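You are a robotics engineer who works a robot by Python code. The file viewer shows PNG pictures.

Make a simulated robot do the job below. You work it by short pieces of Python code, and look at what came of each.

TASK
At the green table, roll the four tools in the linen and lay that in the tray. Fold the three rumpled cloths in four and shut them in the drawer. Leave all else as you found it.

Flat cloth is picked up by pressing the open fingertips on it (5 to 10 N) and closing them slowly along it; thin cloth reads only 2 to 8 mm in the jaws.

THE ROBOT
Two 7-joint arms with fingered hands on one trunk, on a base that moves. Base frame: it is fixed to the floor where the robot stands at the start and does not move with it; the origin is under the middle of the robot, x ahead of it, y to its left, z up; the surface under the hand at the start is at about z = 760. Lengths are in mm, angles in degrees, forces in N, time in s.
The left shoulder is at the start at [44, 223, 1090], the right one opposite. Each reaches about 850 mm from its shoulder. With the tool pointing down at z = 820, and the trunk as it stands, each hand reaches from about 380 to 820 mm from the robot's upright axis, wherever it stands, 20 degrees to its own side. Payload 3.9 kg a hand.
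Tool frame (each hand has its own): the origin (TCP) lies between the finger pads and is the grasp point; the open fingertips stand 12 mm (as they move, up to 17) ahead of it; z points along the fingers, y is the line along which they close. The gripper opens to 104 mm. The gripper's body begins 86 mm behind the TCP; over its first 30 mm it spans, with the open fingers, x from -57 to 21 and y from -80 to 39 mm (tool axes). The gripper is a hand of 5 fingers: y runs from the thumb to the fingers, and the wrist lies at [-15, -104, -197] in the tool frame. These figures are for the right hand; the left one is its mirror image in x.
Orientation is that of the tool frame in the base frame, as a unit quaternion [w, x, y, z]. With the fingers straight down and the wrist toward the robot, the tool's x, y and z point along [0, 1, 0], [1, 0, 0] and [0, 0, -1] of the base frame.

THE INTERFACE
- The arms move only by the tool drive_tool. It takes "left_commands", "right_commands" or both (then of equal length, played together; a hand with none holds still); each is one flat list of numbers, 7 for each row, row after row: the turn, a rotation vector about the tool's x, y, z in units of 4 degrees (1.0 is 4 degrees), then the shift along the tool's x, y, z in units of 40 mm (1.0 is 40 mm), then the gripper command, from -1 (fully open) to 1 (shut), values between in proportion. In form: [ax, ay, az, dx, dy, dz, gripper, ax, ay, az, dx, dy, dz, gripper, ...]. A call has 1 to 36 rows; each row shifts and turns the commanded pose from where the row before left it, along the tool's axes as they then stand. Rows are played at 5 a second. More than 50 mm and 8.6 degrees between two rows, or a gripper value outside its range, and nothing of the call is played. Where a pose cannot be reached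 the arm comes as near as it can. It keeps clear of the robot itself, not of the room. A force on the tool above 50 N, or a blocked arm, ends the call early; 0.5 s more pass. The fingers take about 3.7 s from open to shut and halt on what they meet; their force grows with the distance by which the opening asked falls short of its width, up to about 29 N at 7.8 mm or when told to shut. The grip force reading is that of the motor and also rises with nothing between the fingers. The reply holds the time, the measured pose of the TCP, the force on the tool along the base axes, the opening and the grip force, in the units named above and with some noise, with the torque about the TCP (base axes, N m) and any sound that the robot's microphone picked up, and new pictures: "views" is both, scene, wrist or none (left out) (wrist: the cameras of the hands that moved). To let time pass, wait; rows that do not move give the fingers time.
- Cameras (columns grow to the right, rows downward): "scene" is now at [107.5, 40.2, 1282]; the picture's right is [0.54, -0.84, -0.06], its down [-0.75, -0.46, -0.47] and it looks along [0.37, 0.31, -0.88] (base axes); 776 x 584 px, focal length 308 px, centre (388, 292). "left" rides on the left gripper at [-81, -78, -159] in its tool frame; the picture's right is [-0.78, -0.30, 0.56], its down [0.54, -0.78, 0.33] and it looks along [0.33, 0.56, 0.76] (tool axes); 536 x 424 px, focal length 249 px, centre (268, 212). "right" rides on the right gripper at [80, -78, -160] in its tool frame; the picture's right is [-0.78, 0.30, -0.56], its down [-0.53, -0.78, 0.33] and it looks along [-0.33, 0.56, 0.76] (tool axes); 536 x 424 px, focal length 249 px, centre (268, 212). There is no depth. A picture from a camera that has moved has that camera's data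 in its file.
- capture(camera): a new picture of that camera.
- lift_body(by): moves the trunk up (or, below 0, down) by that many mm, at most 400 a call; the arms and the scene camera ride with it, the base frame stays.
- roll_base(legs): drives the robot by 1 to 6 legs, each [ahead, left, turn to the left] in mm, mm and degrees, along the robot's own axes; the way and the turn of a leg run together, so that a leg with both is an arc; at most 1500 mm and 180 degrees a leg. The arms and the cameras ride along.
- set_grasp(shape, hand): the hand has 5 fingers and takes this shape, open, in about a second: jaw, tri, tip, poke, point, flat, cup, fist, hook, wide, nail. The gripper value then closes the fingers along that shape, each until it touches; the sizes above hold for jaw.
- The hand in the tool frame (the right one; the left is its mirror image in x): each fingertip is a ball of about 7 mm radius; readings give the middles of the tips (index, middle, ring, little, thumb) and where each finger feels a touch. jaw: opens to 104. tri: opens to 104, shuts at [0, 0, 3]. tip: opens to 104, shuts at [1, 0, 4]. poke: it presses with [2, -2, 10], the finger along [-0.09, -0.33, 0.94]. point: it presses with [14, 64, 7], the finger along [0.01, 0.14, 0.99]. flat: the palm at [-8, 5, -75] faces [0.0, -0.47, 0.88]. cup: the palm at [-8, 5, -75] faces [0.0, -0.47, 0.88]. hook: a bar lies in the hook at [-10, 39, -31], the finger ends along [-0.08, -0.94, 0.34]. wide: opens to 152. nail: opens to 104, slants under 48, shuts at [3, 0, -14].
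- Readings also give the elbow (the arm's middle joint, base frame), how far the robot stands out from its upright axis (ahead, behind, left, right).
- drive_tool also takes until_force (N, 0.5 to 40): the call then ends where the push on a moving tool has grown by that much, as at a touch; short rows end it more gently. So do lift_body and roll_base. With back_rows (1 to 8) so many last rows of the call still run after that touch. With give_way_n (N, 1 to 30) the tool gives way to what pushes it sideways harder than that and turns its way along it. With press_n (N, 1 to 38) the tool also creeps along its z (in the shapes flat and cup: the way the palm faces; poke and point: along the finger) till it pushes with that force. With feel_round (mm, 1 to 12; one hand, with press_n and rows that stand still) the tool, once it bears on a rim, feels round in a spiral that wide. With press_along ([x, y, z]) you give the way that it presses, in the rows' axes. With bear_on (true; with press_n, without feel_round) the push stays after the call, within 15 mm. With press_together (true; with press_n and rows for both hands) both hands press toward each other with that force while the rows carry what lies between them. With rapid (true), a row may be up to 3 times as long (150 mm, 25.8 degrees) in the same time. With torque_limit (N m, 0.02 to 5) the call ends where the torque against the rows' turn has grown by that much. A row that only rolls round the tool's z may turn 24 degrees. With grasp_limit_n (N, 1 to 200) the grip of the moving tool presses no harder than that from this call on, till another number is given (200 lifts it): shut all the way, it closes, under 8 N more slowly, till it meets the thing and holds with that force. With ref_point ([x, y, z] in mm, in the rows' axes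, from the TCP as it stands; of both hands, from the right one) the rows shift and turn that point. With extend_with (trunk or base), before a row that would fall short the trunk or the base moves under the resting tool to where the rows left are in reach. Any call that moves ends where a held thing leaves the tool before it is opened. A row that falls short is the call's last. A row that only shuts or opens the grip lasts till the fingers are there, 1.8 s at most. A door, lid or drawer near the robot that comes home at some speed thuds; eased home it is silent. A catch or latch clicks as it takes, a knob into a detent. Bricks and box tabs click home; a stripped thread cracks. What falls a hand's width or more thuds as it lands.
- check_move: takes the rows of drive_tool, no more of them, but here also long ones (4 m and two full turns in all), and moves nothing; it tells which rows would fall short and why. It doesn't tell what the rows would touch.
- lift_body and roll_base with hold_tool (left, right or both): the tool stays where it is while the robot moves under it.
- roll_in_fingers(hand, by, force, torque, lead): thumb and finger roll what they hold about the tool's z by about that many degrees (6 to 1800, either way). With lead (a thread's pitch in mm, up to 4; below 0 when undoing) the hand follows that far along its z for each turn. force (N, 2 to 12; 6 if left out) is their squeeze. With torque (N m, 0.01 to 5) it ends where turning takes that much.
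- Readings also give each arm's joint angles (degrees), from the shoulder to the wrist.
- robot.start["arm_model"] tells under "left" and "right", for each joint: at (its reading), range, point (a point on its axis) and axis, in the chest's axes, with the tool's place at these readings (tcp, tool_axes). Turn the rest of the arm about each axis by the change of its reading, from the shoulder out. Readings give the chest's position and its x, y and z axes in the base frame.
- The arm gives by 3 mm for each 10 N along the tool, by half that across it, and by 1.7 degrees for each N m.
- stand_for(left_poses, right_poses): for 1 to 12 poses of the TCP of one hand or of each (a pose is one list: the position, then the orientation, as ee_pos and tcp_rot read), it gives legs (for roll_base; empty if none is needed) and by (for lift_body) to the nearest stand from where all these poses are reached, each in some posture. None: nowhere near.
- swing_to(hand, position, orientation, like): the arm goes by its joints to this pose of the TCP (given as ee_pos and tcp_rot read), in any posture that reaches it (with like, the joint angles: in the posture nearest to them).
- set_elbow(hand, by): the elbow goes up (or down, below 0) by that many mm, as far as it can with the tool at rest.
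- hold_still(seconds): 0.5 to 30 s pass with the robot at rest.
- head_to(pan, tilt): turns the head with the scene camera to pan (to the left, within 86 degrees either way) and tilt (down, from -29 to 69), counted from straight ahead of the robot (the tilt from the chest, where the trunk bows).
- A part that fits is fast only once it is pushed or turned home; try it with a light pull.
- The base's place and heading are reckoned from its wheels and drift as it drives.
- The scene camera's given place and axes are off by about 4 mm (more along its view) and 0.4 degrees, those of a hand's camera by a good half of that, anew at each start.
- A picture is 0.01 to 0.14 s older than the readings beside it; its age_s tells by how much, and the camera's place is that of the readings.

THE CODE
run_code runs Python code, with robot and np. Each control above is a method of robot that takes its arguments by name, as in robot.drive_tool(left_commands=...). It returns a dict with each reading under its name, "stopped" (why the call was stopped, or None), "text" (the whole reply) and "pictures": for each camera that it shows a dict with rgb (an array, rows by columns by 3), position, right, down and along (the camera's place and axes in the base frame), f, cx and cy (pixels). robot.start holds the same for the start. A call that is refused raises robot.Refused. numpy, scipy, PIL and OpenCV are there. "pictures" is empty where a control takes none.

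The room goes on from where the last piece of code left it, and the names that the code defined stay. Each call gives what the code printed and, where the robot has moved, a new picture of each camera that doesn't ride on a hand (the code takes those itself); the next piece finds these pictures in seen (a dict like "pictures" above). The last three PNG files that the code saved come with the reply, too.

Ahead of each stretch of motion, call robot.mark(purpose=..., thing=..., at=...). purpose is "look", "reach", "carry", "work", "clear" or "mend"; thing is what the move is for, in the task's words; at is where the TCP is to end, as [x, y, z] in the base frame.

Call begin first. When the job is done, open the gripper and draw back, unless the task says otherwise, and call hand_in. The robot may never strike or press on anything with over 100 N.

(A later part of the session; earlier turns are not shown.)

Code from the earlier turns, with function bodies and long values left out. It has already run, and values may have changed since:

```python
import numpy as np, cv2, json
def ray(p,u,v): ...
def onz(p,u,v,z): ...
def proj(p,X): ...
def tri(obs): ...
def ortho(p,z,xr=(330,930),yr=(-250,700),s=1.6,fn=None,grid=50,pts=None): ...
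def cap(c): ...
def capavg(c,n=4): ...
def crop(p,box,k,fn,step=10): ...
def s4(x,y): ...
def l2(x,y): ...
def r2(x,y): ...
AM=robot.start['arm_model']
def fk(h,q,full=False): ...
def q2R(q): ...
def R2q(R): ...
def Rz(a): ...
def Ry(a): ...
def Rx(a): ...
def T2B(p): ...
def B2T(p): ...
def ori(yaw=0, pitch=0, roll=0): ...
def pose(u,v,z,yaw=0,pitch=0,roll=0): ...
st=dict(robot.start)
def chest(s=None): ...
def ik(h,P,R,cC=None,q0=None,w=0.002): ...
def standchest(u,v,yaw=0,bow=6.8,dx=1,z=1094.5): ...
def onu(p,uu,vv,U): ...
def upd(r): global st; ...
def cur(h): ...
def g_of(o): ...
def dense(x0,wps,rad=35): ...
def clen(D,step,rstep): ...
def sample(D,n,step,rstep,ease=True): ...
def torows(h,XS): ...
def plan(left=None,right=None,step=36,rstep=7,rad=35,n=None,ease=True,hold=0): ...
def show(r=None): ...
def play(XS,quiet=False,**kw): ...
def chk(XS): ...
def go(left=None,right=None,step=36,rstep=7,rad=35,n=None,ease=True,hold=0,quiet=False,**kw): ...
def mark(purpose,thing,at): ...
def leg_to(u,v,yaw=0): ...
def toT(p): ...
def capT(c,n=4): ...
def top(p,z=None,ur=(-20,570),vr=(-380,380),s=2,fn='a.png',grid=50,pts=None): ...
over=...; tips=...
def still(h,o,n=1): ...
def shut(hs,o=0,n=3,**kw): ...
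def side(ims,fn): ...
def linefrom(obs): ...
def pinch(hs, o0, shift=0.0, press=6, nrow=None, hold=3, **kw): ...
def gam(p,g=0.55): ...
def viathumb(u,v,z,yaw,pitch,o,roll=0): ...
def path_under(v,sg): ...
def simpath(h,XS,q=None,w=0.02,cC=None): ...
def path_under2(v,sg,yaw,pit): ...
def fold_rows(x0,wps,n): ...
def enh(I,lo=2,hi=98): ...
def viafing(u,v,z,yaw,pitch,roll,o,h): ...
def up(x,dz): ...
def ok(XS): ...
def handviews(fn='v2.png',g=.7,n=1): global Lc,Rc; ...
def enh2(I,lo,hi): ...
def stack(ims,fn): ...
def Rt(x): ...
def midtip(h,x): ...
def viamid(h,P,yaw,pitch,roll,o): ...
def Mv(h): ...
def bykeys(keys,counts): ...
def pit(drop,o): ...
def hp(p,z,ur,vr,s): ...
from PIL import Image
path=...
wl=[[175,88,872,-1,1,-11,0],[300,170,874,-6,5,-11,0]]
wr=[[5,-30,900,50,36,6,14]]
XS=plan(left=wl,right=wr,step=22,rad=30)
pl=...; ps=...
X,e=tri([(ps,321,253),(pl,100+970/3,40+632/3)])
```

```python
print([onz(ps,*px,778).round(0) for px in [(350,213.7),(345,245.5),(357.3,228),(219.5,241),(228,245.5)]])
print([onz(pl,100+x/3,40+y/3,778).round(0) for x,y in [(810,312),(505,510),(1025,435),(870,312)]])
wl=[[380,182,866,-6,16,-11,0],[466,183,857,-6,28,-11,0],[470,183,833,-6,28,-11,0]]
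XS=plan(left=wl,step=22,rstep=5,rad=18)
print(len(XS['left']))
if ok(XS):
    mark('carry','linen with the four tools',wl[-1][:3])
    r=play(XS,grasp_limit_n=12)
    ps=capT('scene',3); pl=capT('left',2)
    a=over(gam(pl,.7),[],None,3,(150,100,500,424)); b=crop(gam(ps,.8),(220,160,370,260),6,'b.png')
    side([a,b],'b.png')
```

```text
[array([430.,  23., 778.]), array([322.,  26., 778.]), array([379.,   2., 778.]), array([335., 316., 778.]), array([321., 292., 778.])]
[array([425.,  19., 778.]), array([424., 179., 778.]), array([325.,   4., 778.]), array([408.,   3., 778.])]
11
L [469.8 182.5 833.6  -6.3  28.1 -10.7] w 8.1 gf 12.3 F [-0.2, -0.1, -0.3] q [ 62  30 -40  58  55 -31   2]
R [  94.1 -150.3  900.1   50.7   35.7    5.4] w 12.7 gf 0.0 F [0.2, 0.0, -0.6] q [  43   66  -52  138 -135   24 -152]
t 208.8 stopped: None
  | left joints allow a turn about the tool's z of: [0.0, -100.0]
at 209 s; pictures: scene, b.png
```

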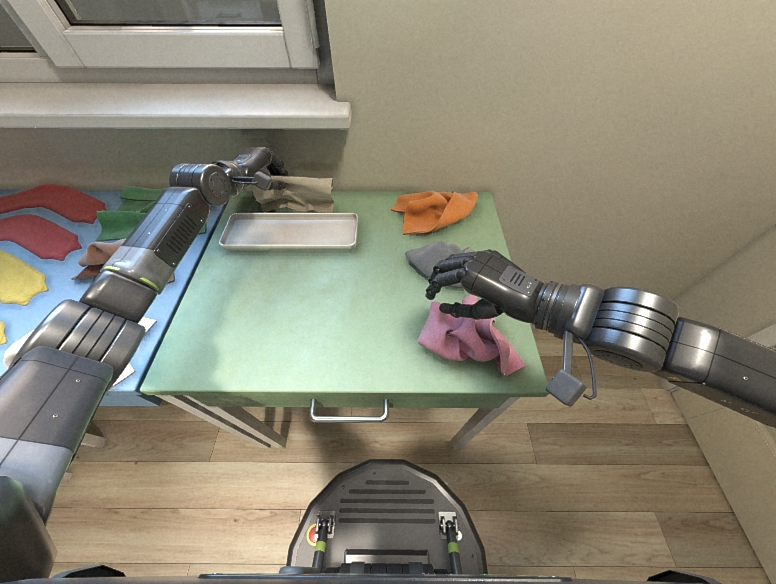

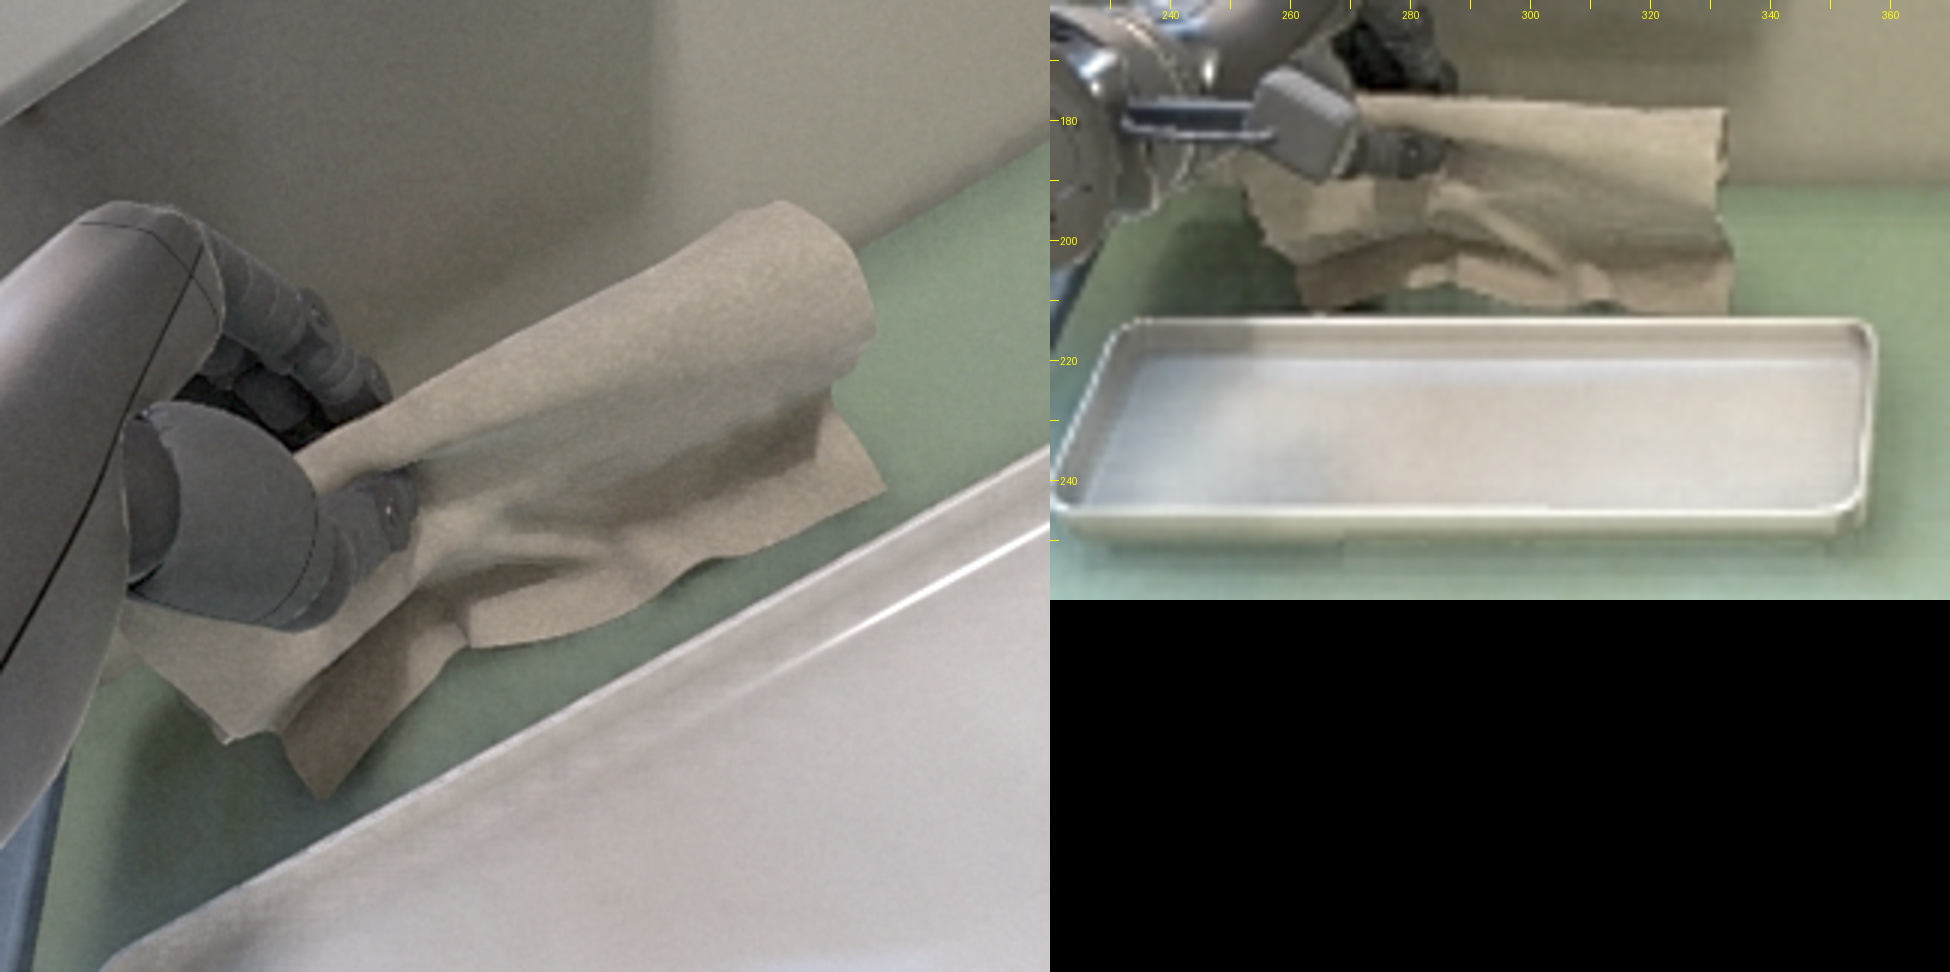

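```python
wl=[[440,183,828,-6,28,-11,0],[402,183,823,-6,26,-11,0],[368,183,807,-6,22,-10,0]]
XS=plan(left=wl,step=12,rstep=4,rad=18)
print(len(XS['left']))
if ok(XS):
    mark('carry','linen with the four tools',wl[-1][:3])
    r=play(XS,grasp_limit_n=12)
    ps=capT('scene',3); pl=capT('left',2)
    a=over(gam(pl,.7),[],None,3,(150,60,500,400)); b=crop(gam(ps,.8),(220,170,370,270),6,'b.png')
    side([a,b],'b.png')
```

```text
11
L [368.  182.2 807.7  -5.8  22.1 -10.3] w 8.1 gf 12.6 F [-0.1, 0.1, -0.5] q [ 47  41 -36  86  42 -41  23]
R [  94.3 -150.1  900.2   50.6   35.8    5.5] w 12.7 gf 0.0 F [0.2, 0.0, -0.5] q [  43   66  -52  138 -135   24 -152]
t 211.5 stopped: None
  | left joints allow a turn about the tool's z of: [100.0, -160.0]
at 212 s; pictures: scene, b.png
```

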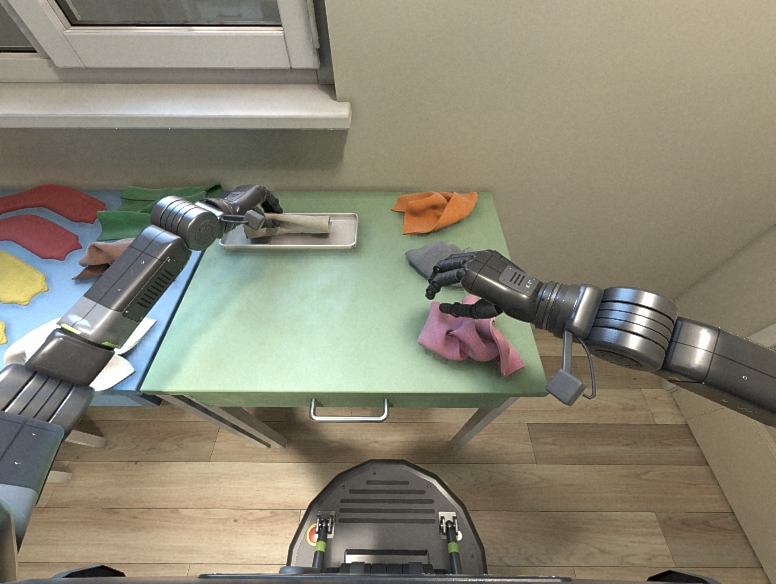

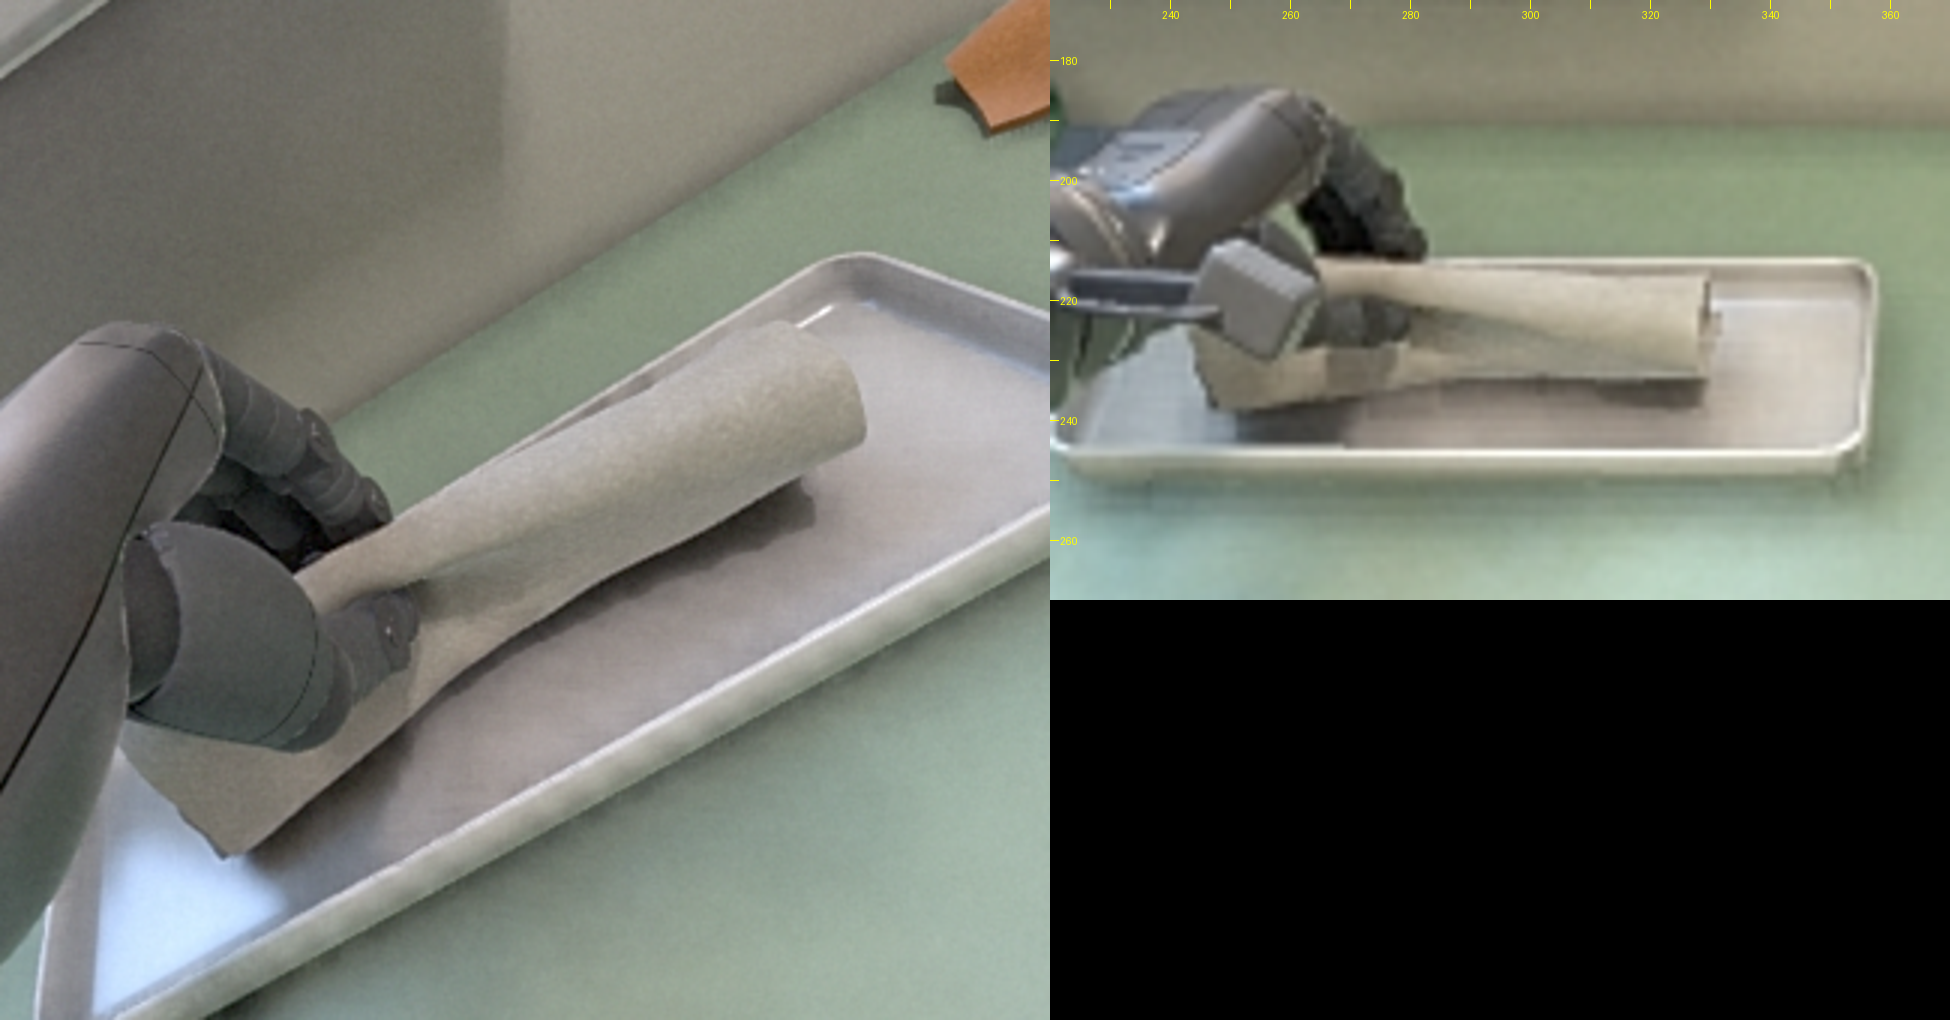

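```python
wl=[[362,183,798,-5,20,-8,0],[358,183,789,-4,17,-4,0]]
XS=plan(left=wl,step=6,rstep=3,rad=10)
if ok(XS):
    mark('carry','linen with the four tools',wl[-1][:3])
    r=play(XS,grasp_limit_n=12)
    print(tips('left').round(1))
    ps=capT('scene',3); pl=capT('left',2)
    a=over(gam(pl,.7),[],None,3,(150,60,500,400)); b=crop(gam(ps,.8),(220,170,370,270),6,'b.png')
    side([a,b],'b.png')
```

```text
L [358.1 182.3 792.8  -4.   17.3  -4.2] w 8.1 gf 12.0 F [0.5, 0.5, 3.6] q [ 47  39 -37  88  32 -51  29]
R [  93.9 -150.4  900.2   50.6   35.8    5.5] w 12.7 gf 0.2 F [0.1, -0.1, -0.6] q [  43   66  -52  138 -135   24 -152]
t 213.2 stopped: None
  | left joints allow a turn about the tool's z of: [100.0, -150.0]
[[369.3 175.3 792.7]
 [367.7 192.4 791.3]
 [379.7 209.1 797.8]
 [366.3 225.4 803.5]
 [353.8 180.5 790. ]]
at 213 s; pictures: scene, b.png
```

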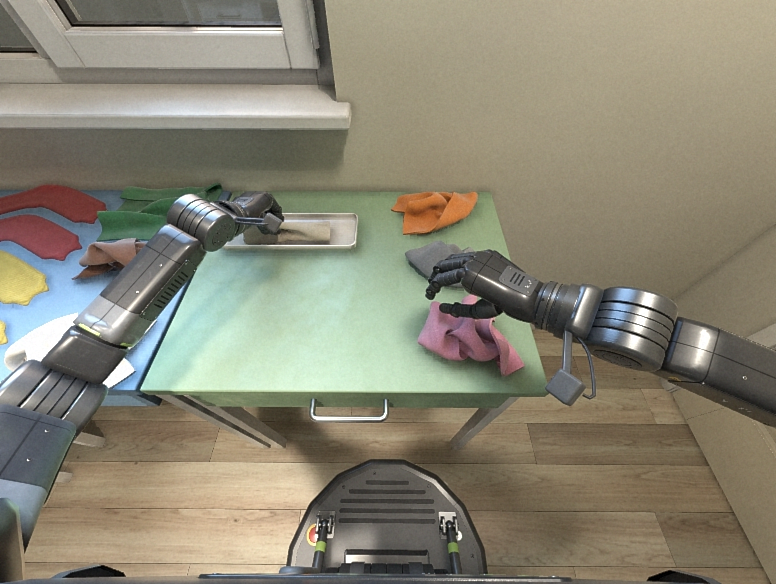

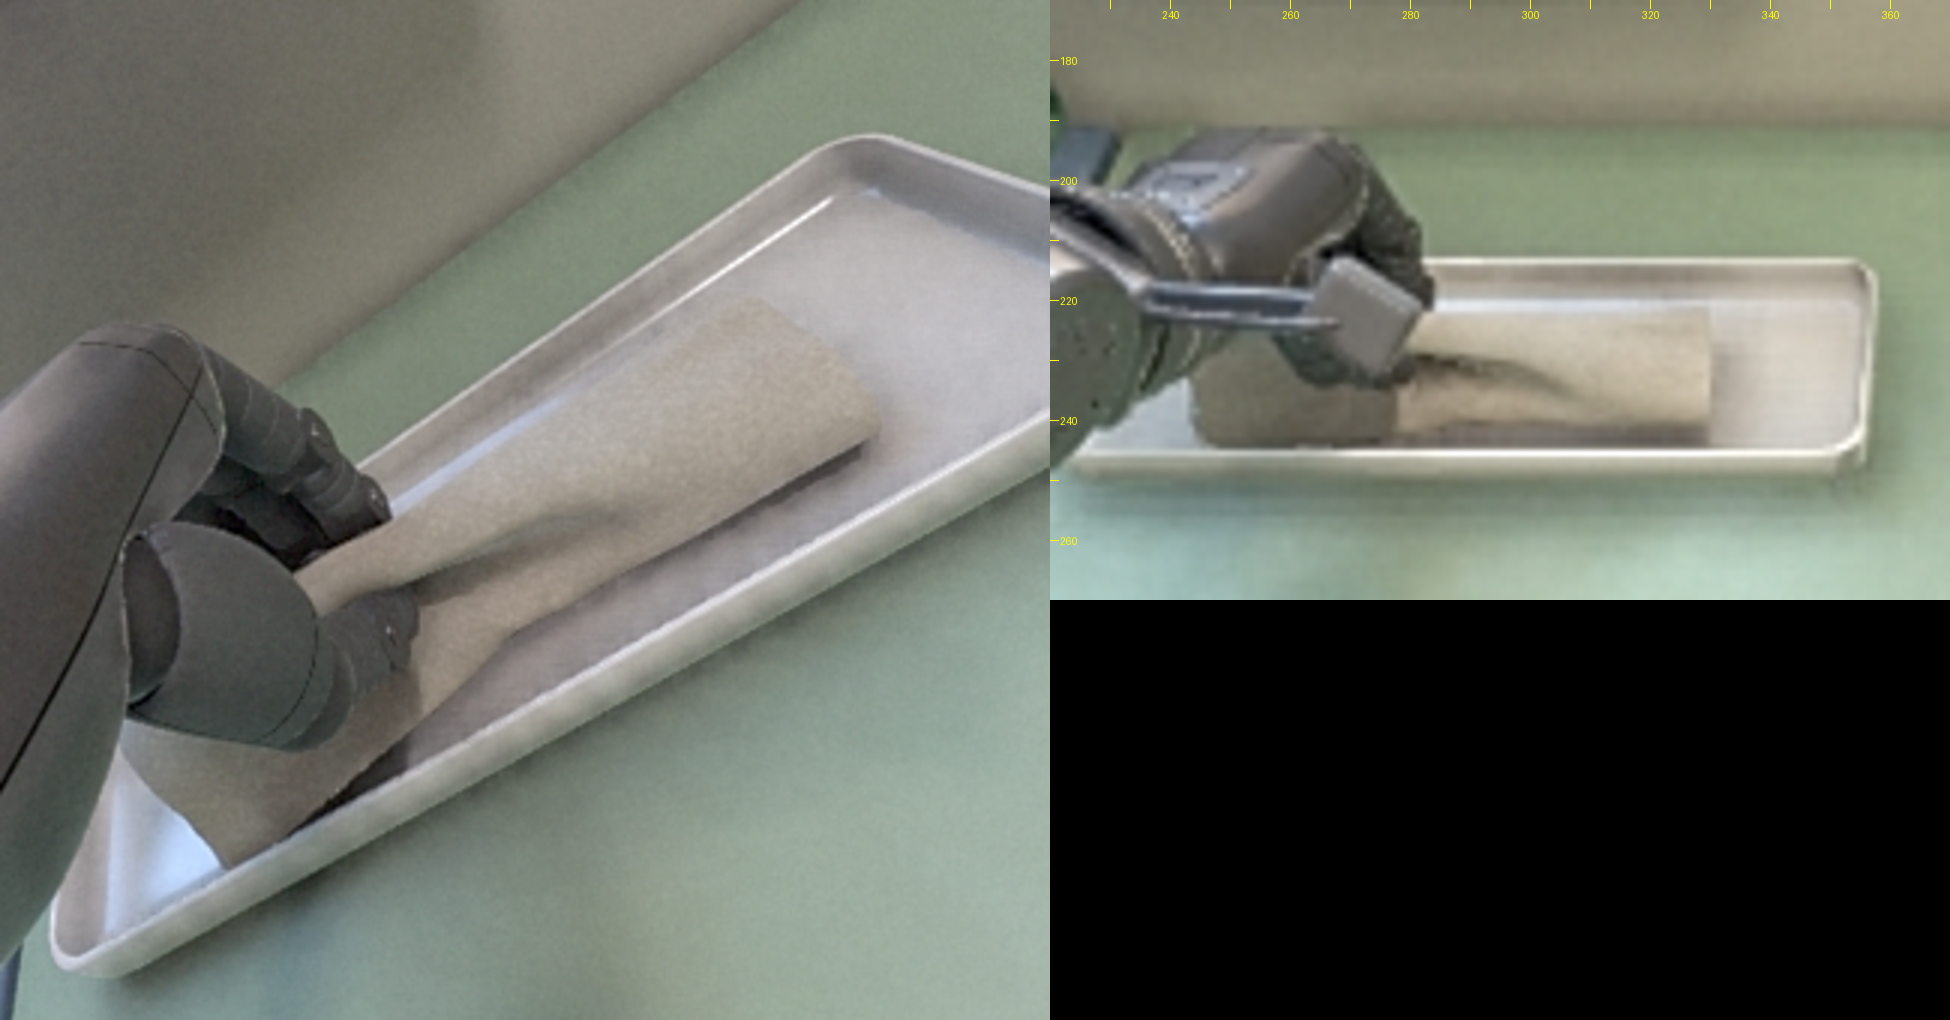

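```python
x=cur('left')
XL=np.array([[358,182.5,793.5,-4,17,-4,13],[358.5,182.5,795,-4,17,-4,19],[359.5,182.5,797,-4,17,-4,25],[360.5,182.5,800,-4,17,-4,31],[361,182.5,806,-4,17,-4,37],[360,182,820,-4,17,-4,43],[354,178,842,-4,17,-3,48],[338,168,864,-4,16,-2,52],[316,154,880,-4,15,-1,52],[300,144,887,-4,14,0,52],[295,140,888,-4,14,0,52]])
XS={'left':XL}
if ok(XS):
    mark('clear','linen with the four tools',XL[-1][:3])
    r=play(XS)
    ps=capT('scene',5); pl=capT('left',3); pr=capT('right',3)
    a=over(gam(pl,.7),[],None,4,(100,80,350,330)); b=crop(gam(ps,.8),(220,170,370,270),6,'b.png')
    side([a,b],'b.png')
    over(gam(pr,.7),[],'a.png',3)
```

```text
L [295.  139.3 884.4  -3.9  13.6   0.2] w 48.9 gf 0.1 F [-0.4, 0.3, 0.0] q [ 53  39 -37 108  30 -78  38]
R [  94.1 -150.2  900.2   50.6   35.8    5.5] w 12.7 gf 0.1 F [0.2, 0.0, -0.4] q [  43   66  -52  138 -135   24 -152]
t 216.8 stopped: None
  | left joints allow a turn about the tool's z of: [200.0, -60.0]
at 217 s; pictures: scene, b.png, a.png
```

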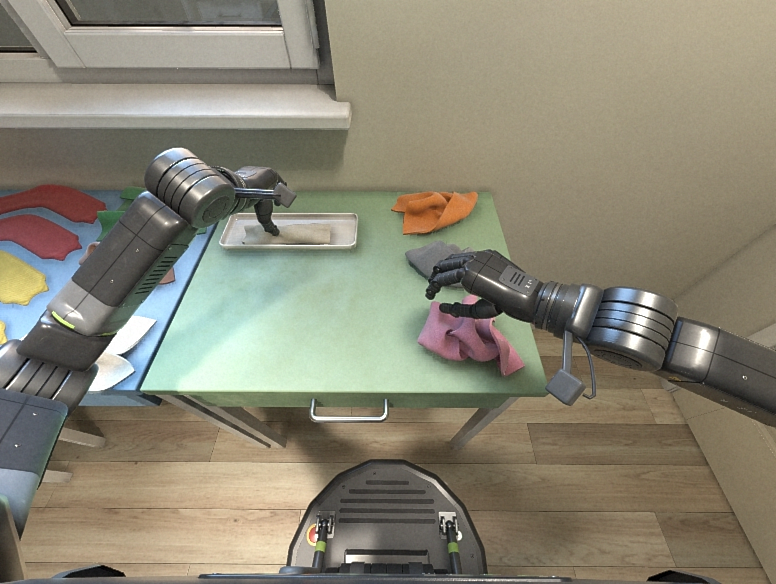

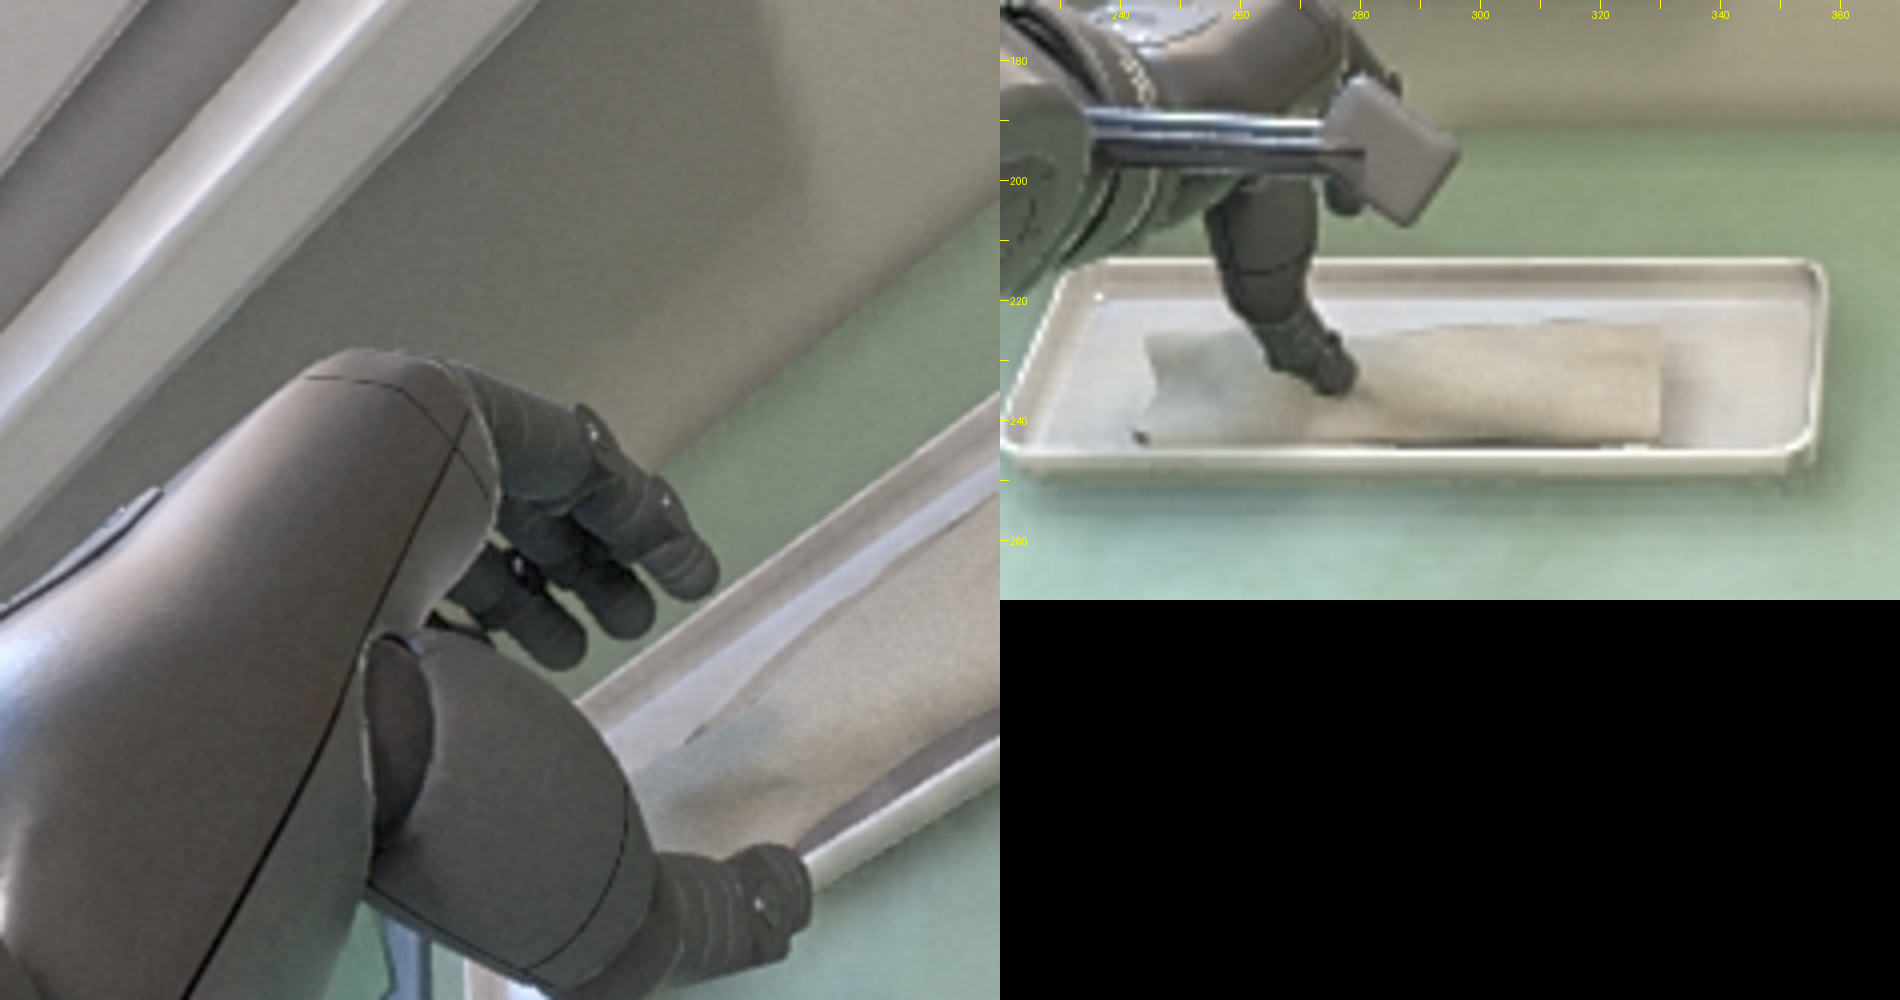

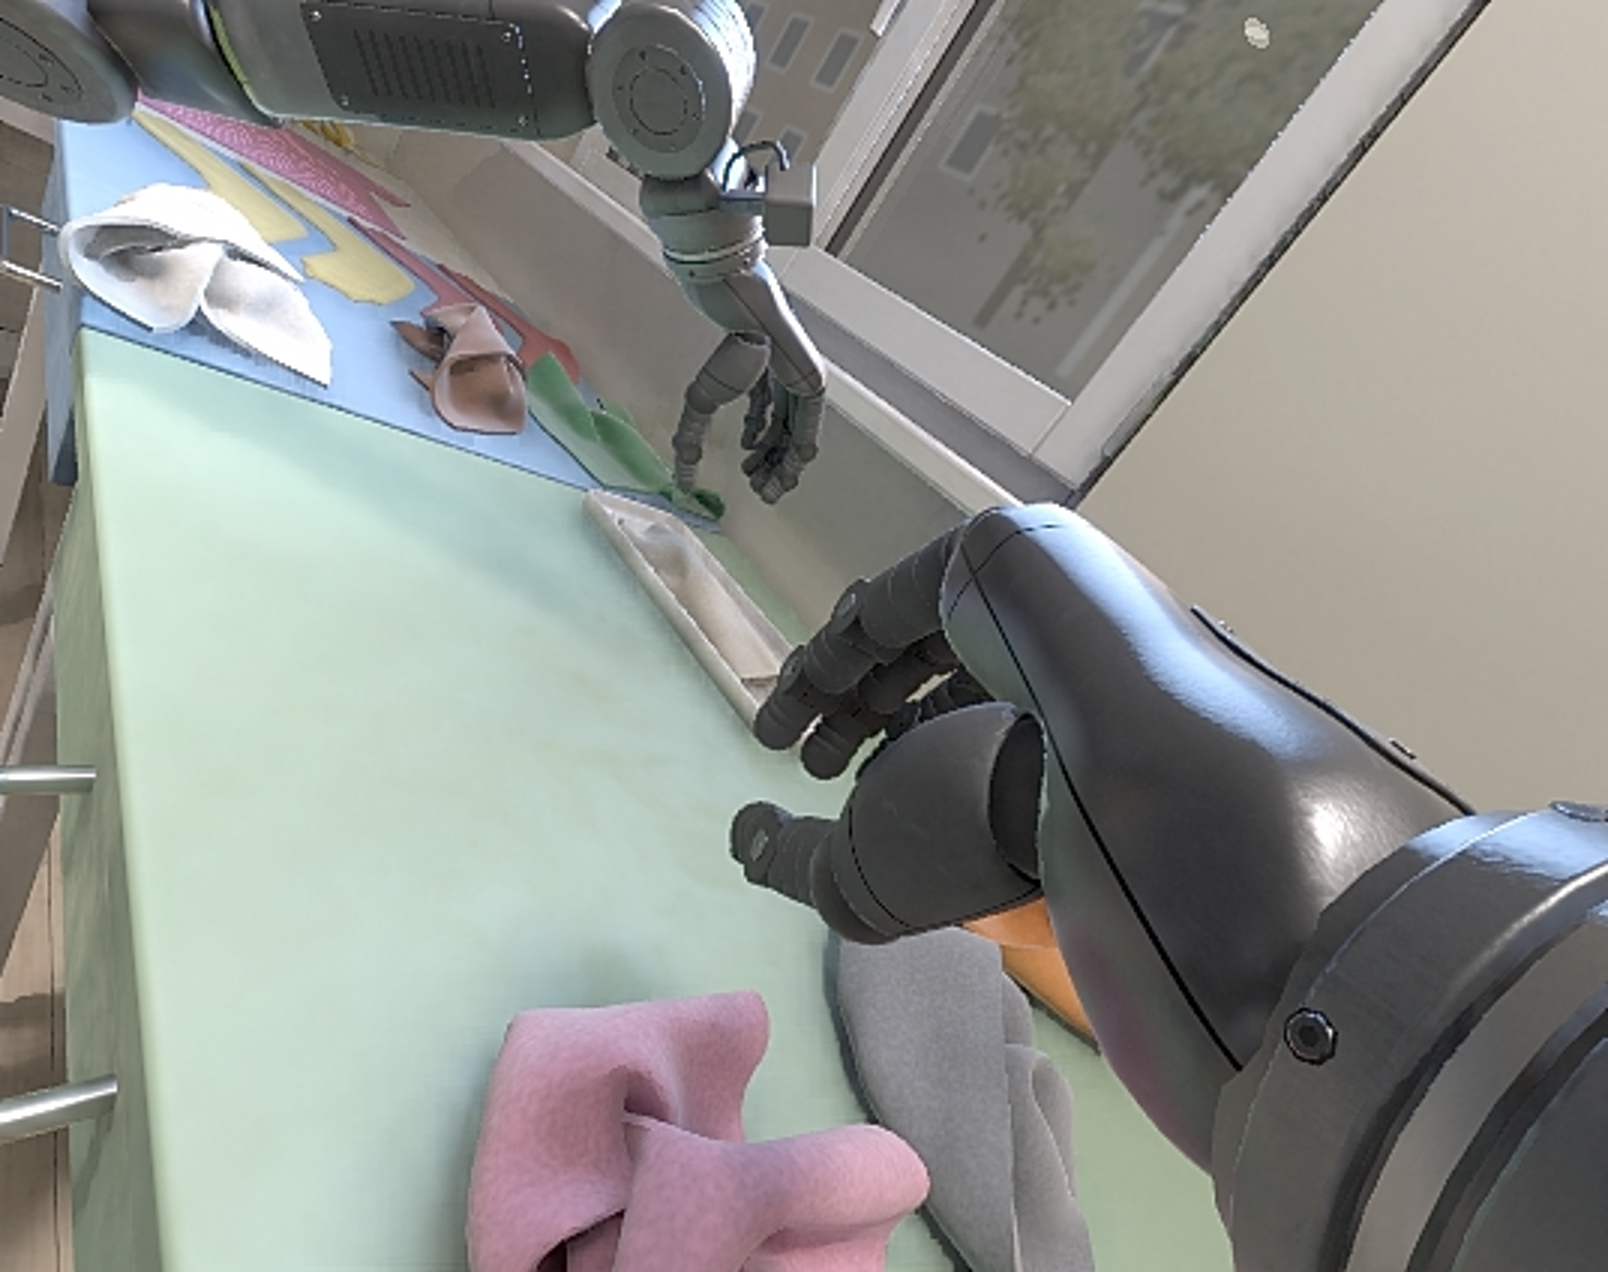

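```python
a=over(gam(pl,.7),[],None,3,(150,100,536,424)); b=crop(gam(pr,.8),(185,150,285,250),9,'b.png')
side([a.resize((a.width*9//10,a.height*9//10)),b],'b.png')
over(gam(pl,.7),[],'a.png',3)
over(gam(pr,.7),[],'c.png',6,(130,280,400,424))
```

```text
at 217 s; pictures: b.png, a.png, c.png
```

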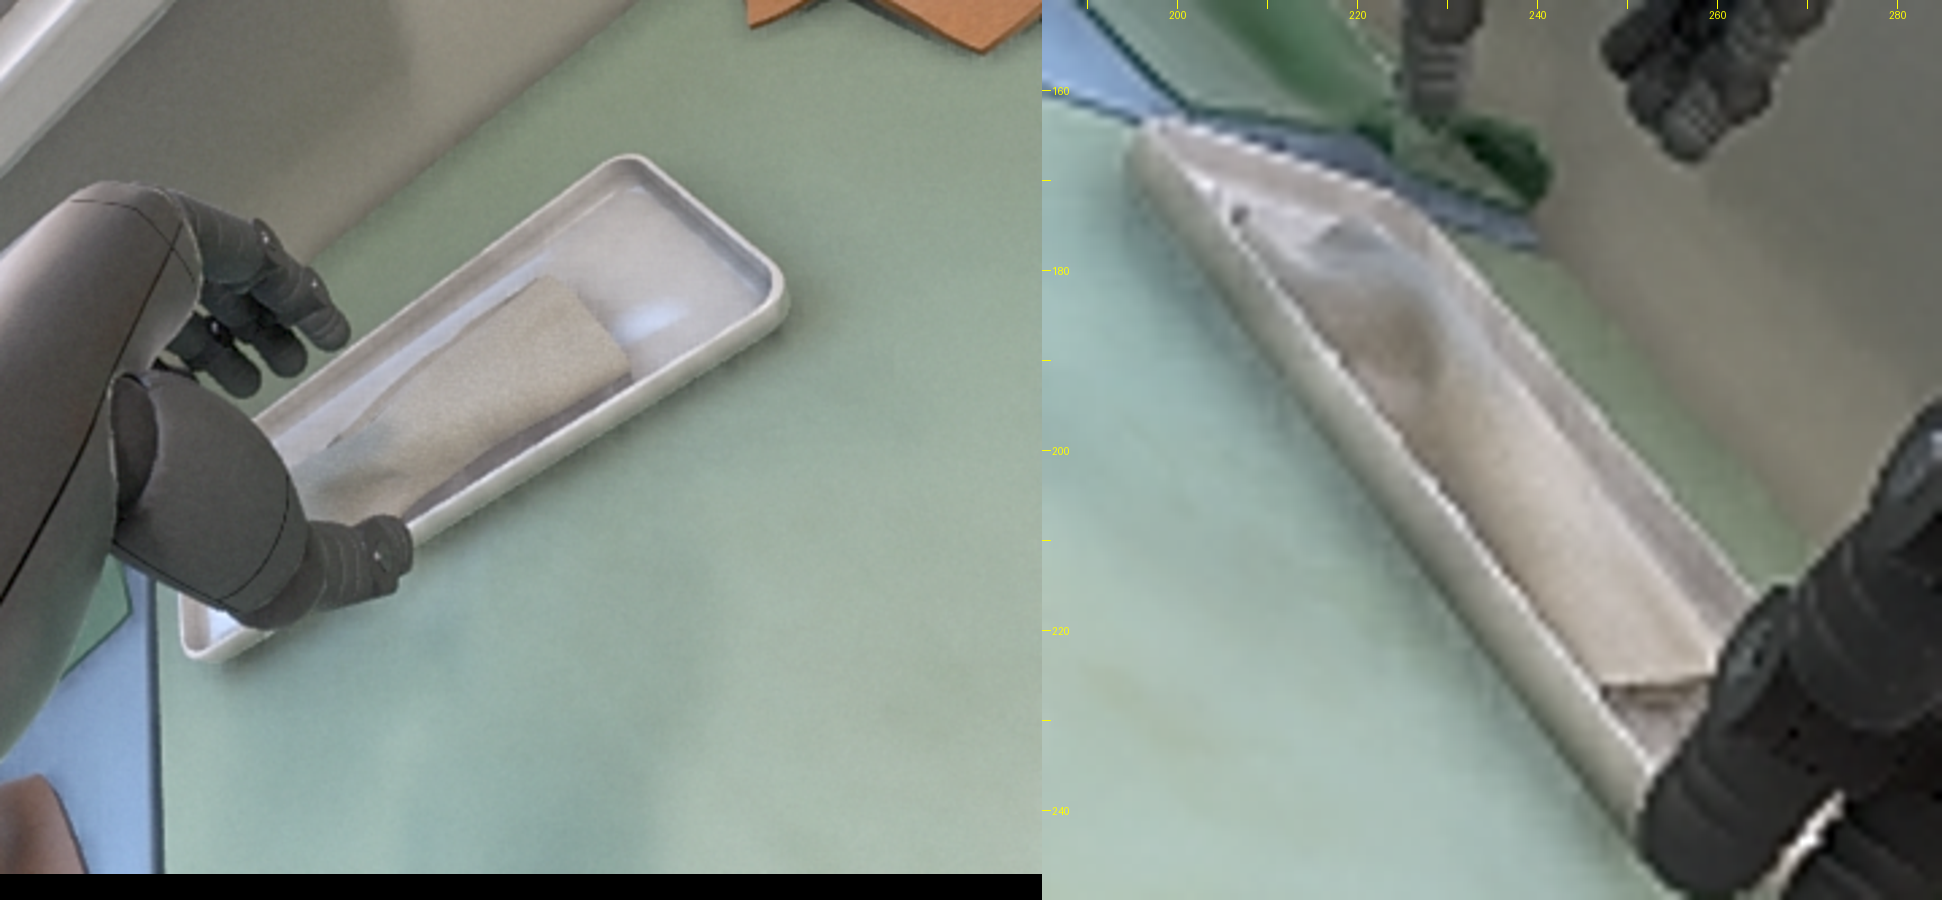

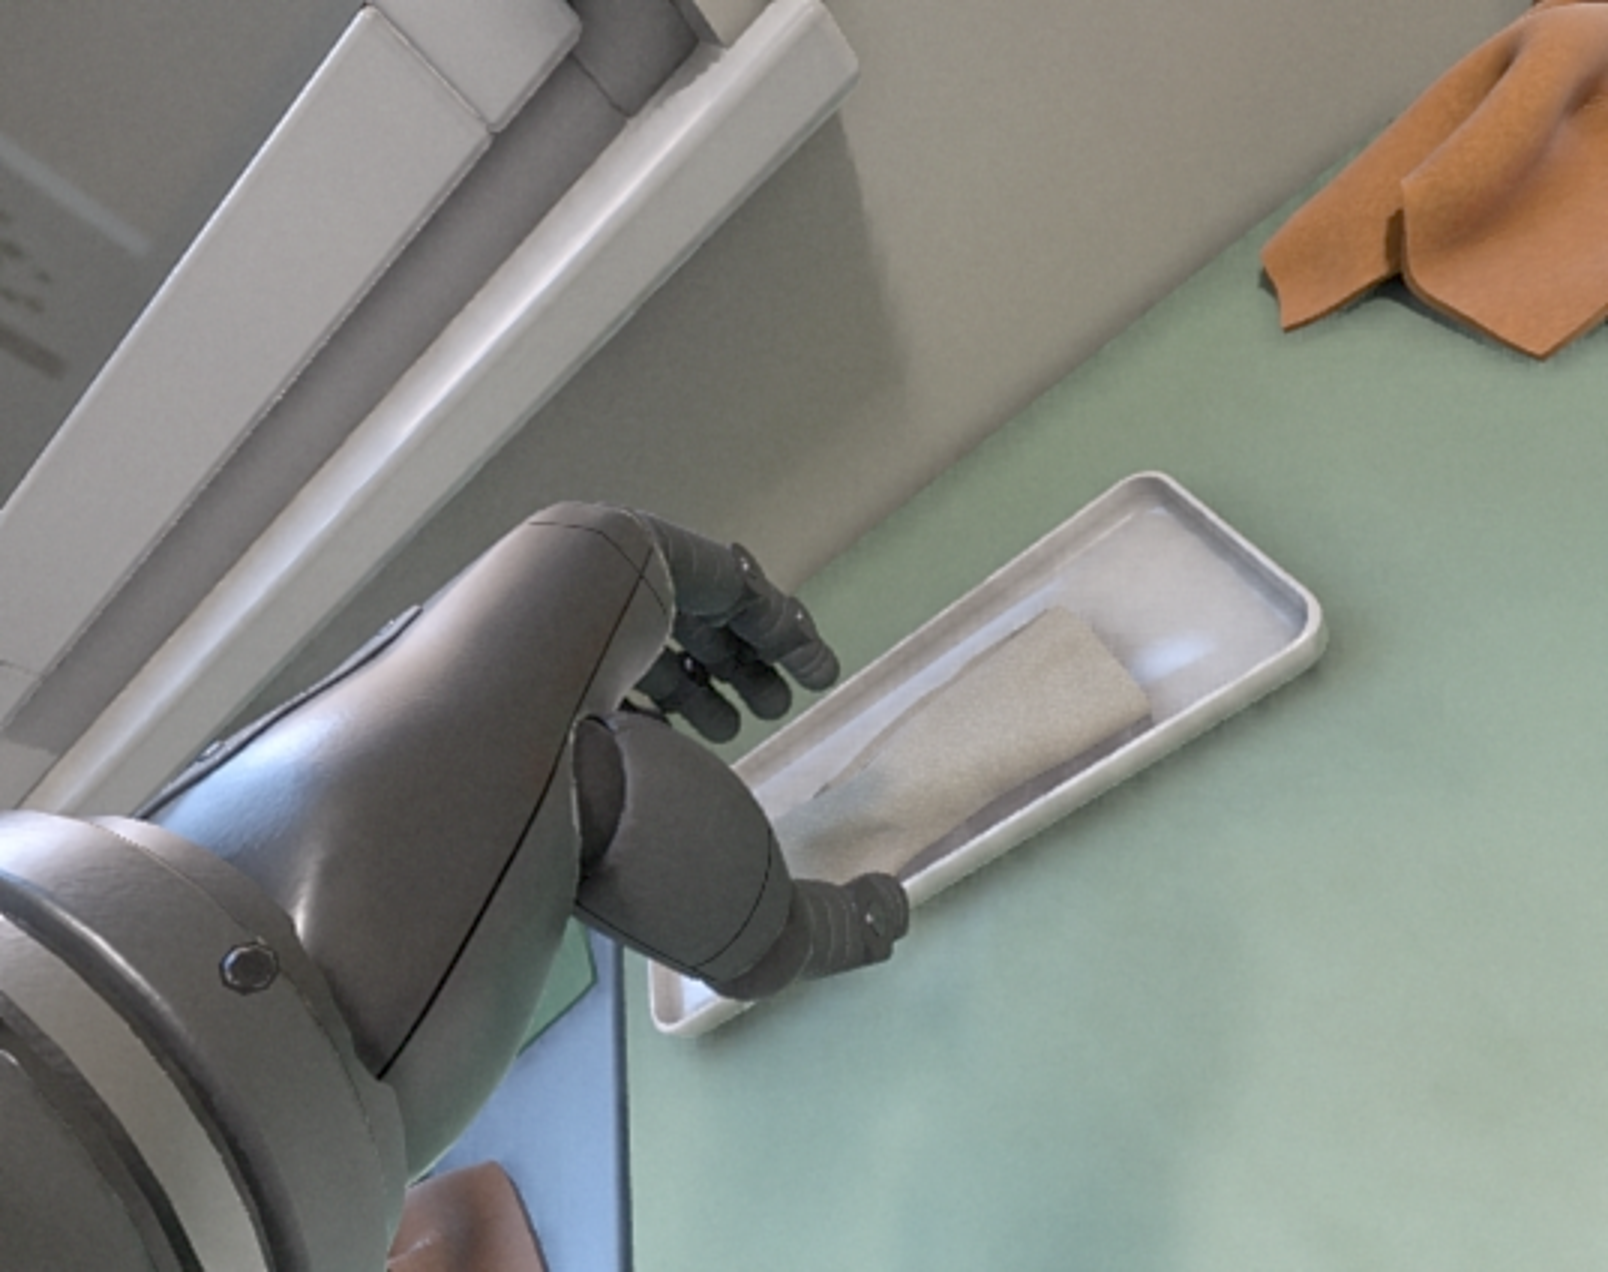

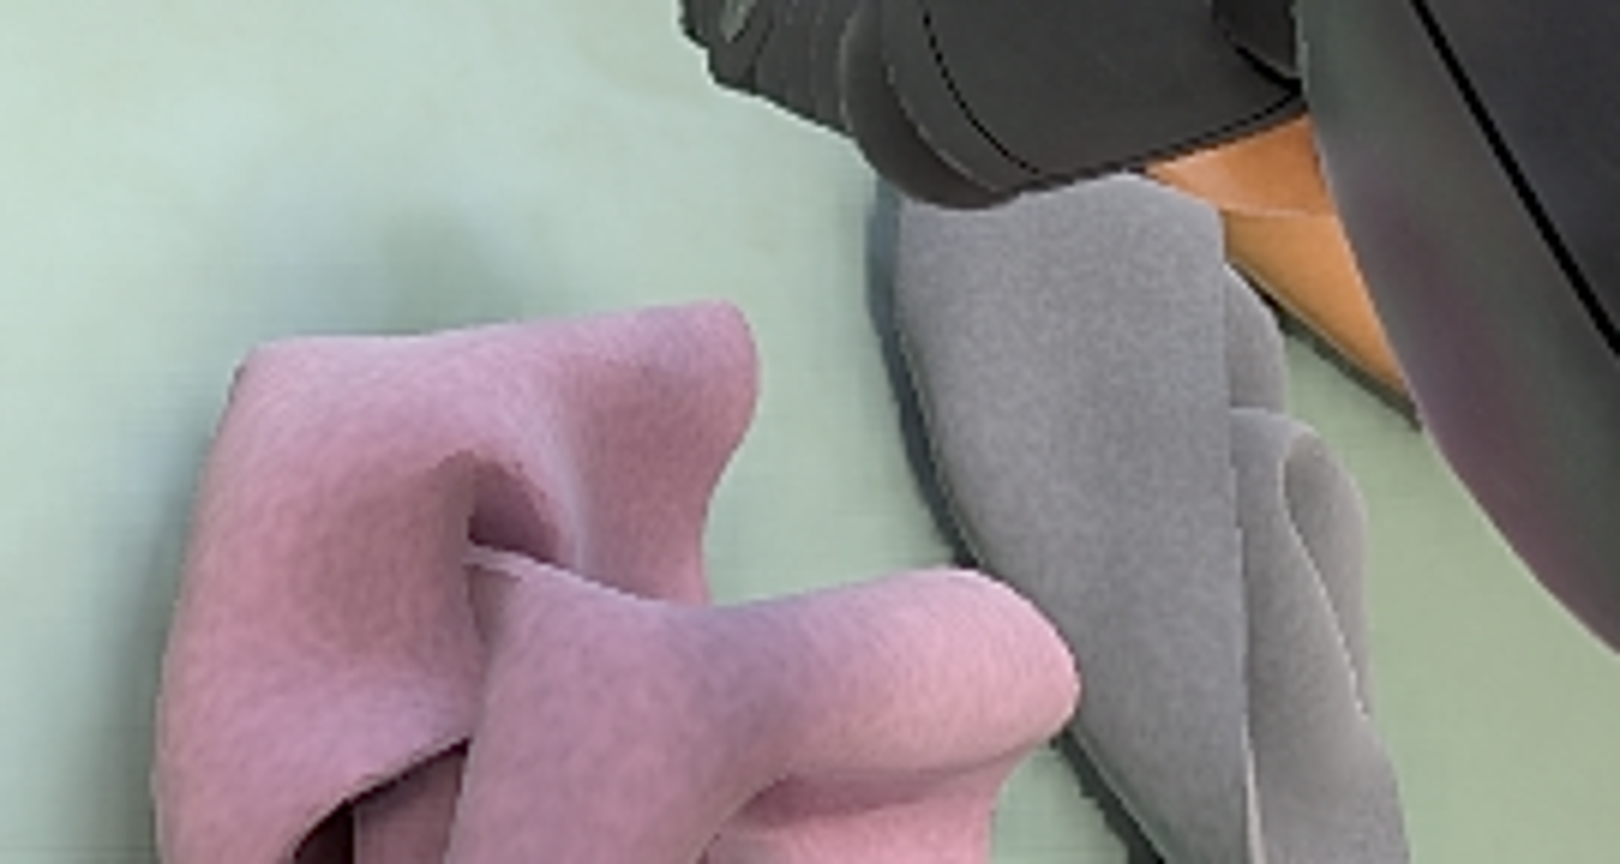

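```python
ps=capT('scene',10); PS1=ps; PR1=pr
crop(gam(ps,.9),(405,285,535,385),13,'a.png')
crop(gam(ps,.9),(380,180,490,245),14,'b.png')
```

```text
at 217 s; pictures: a.png, b.png
```

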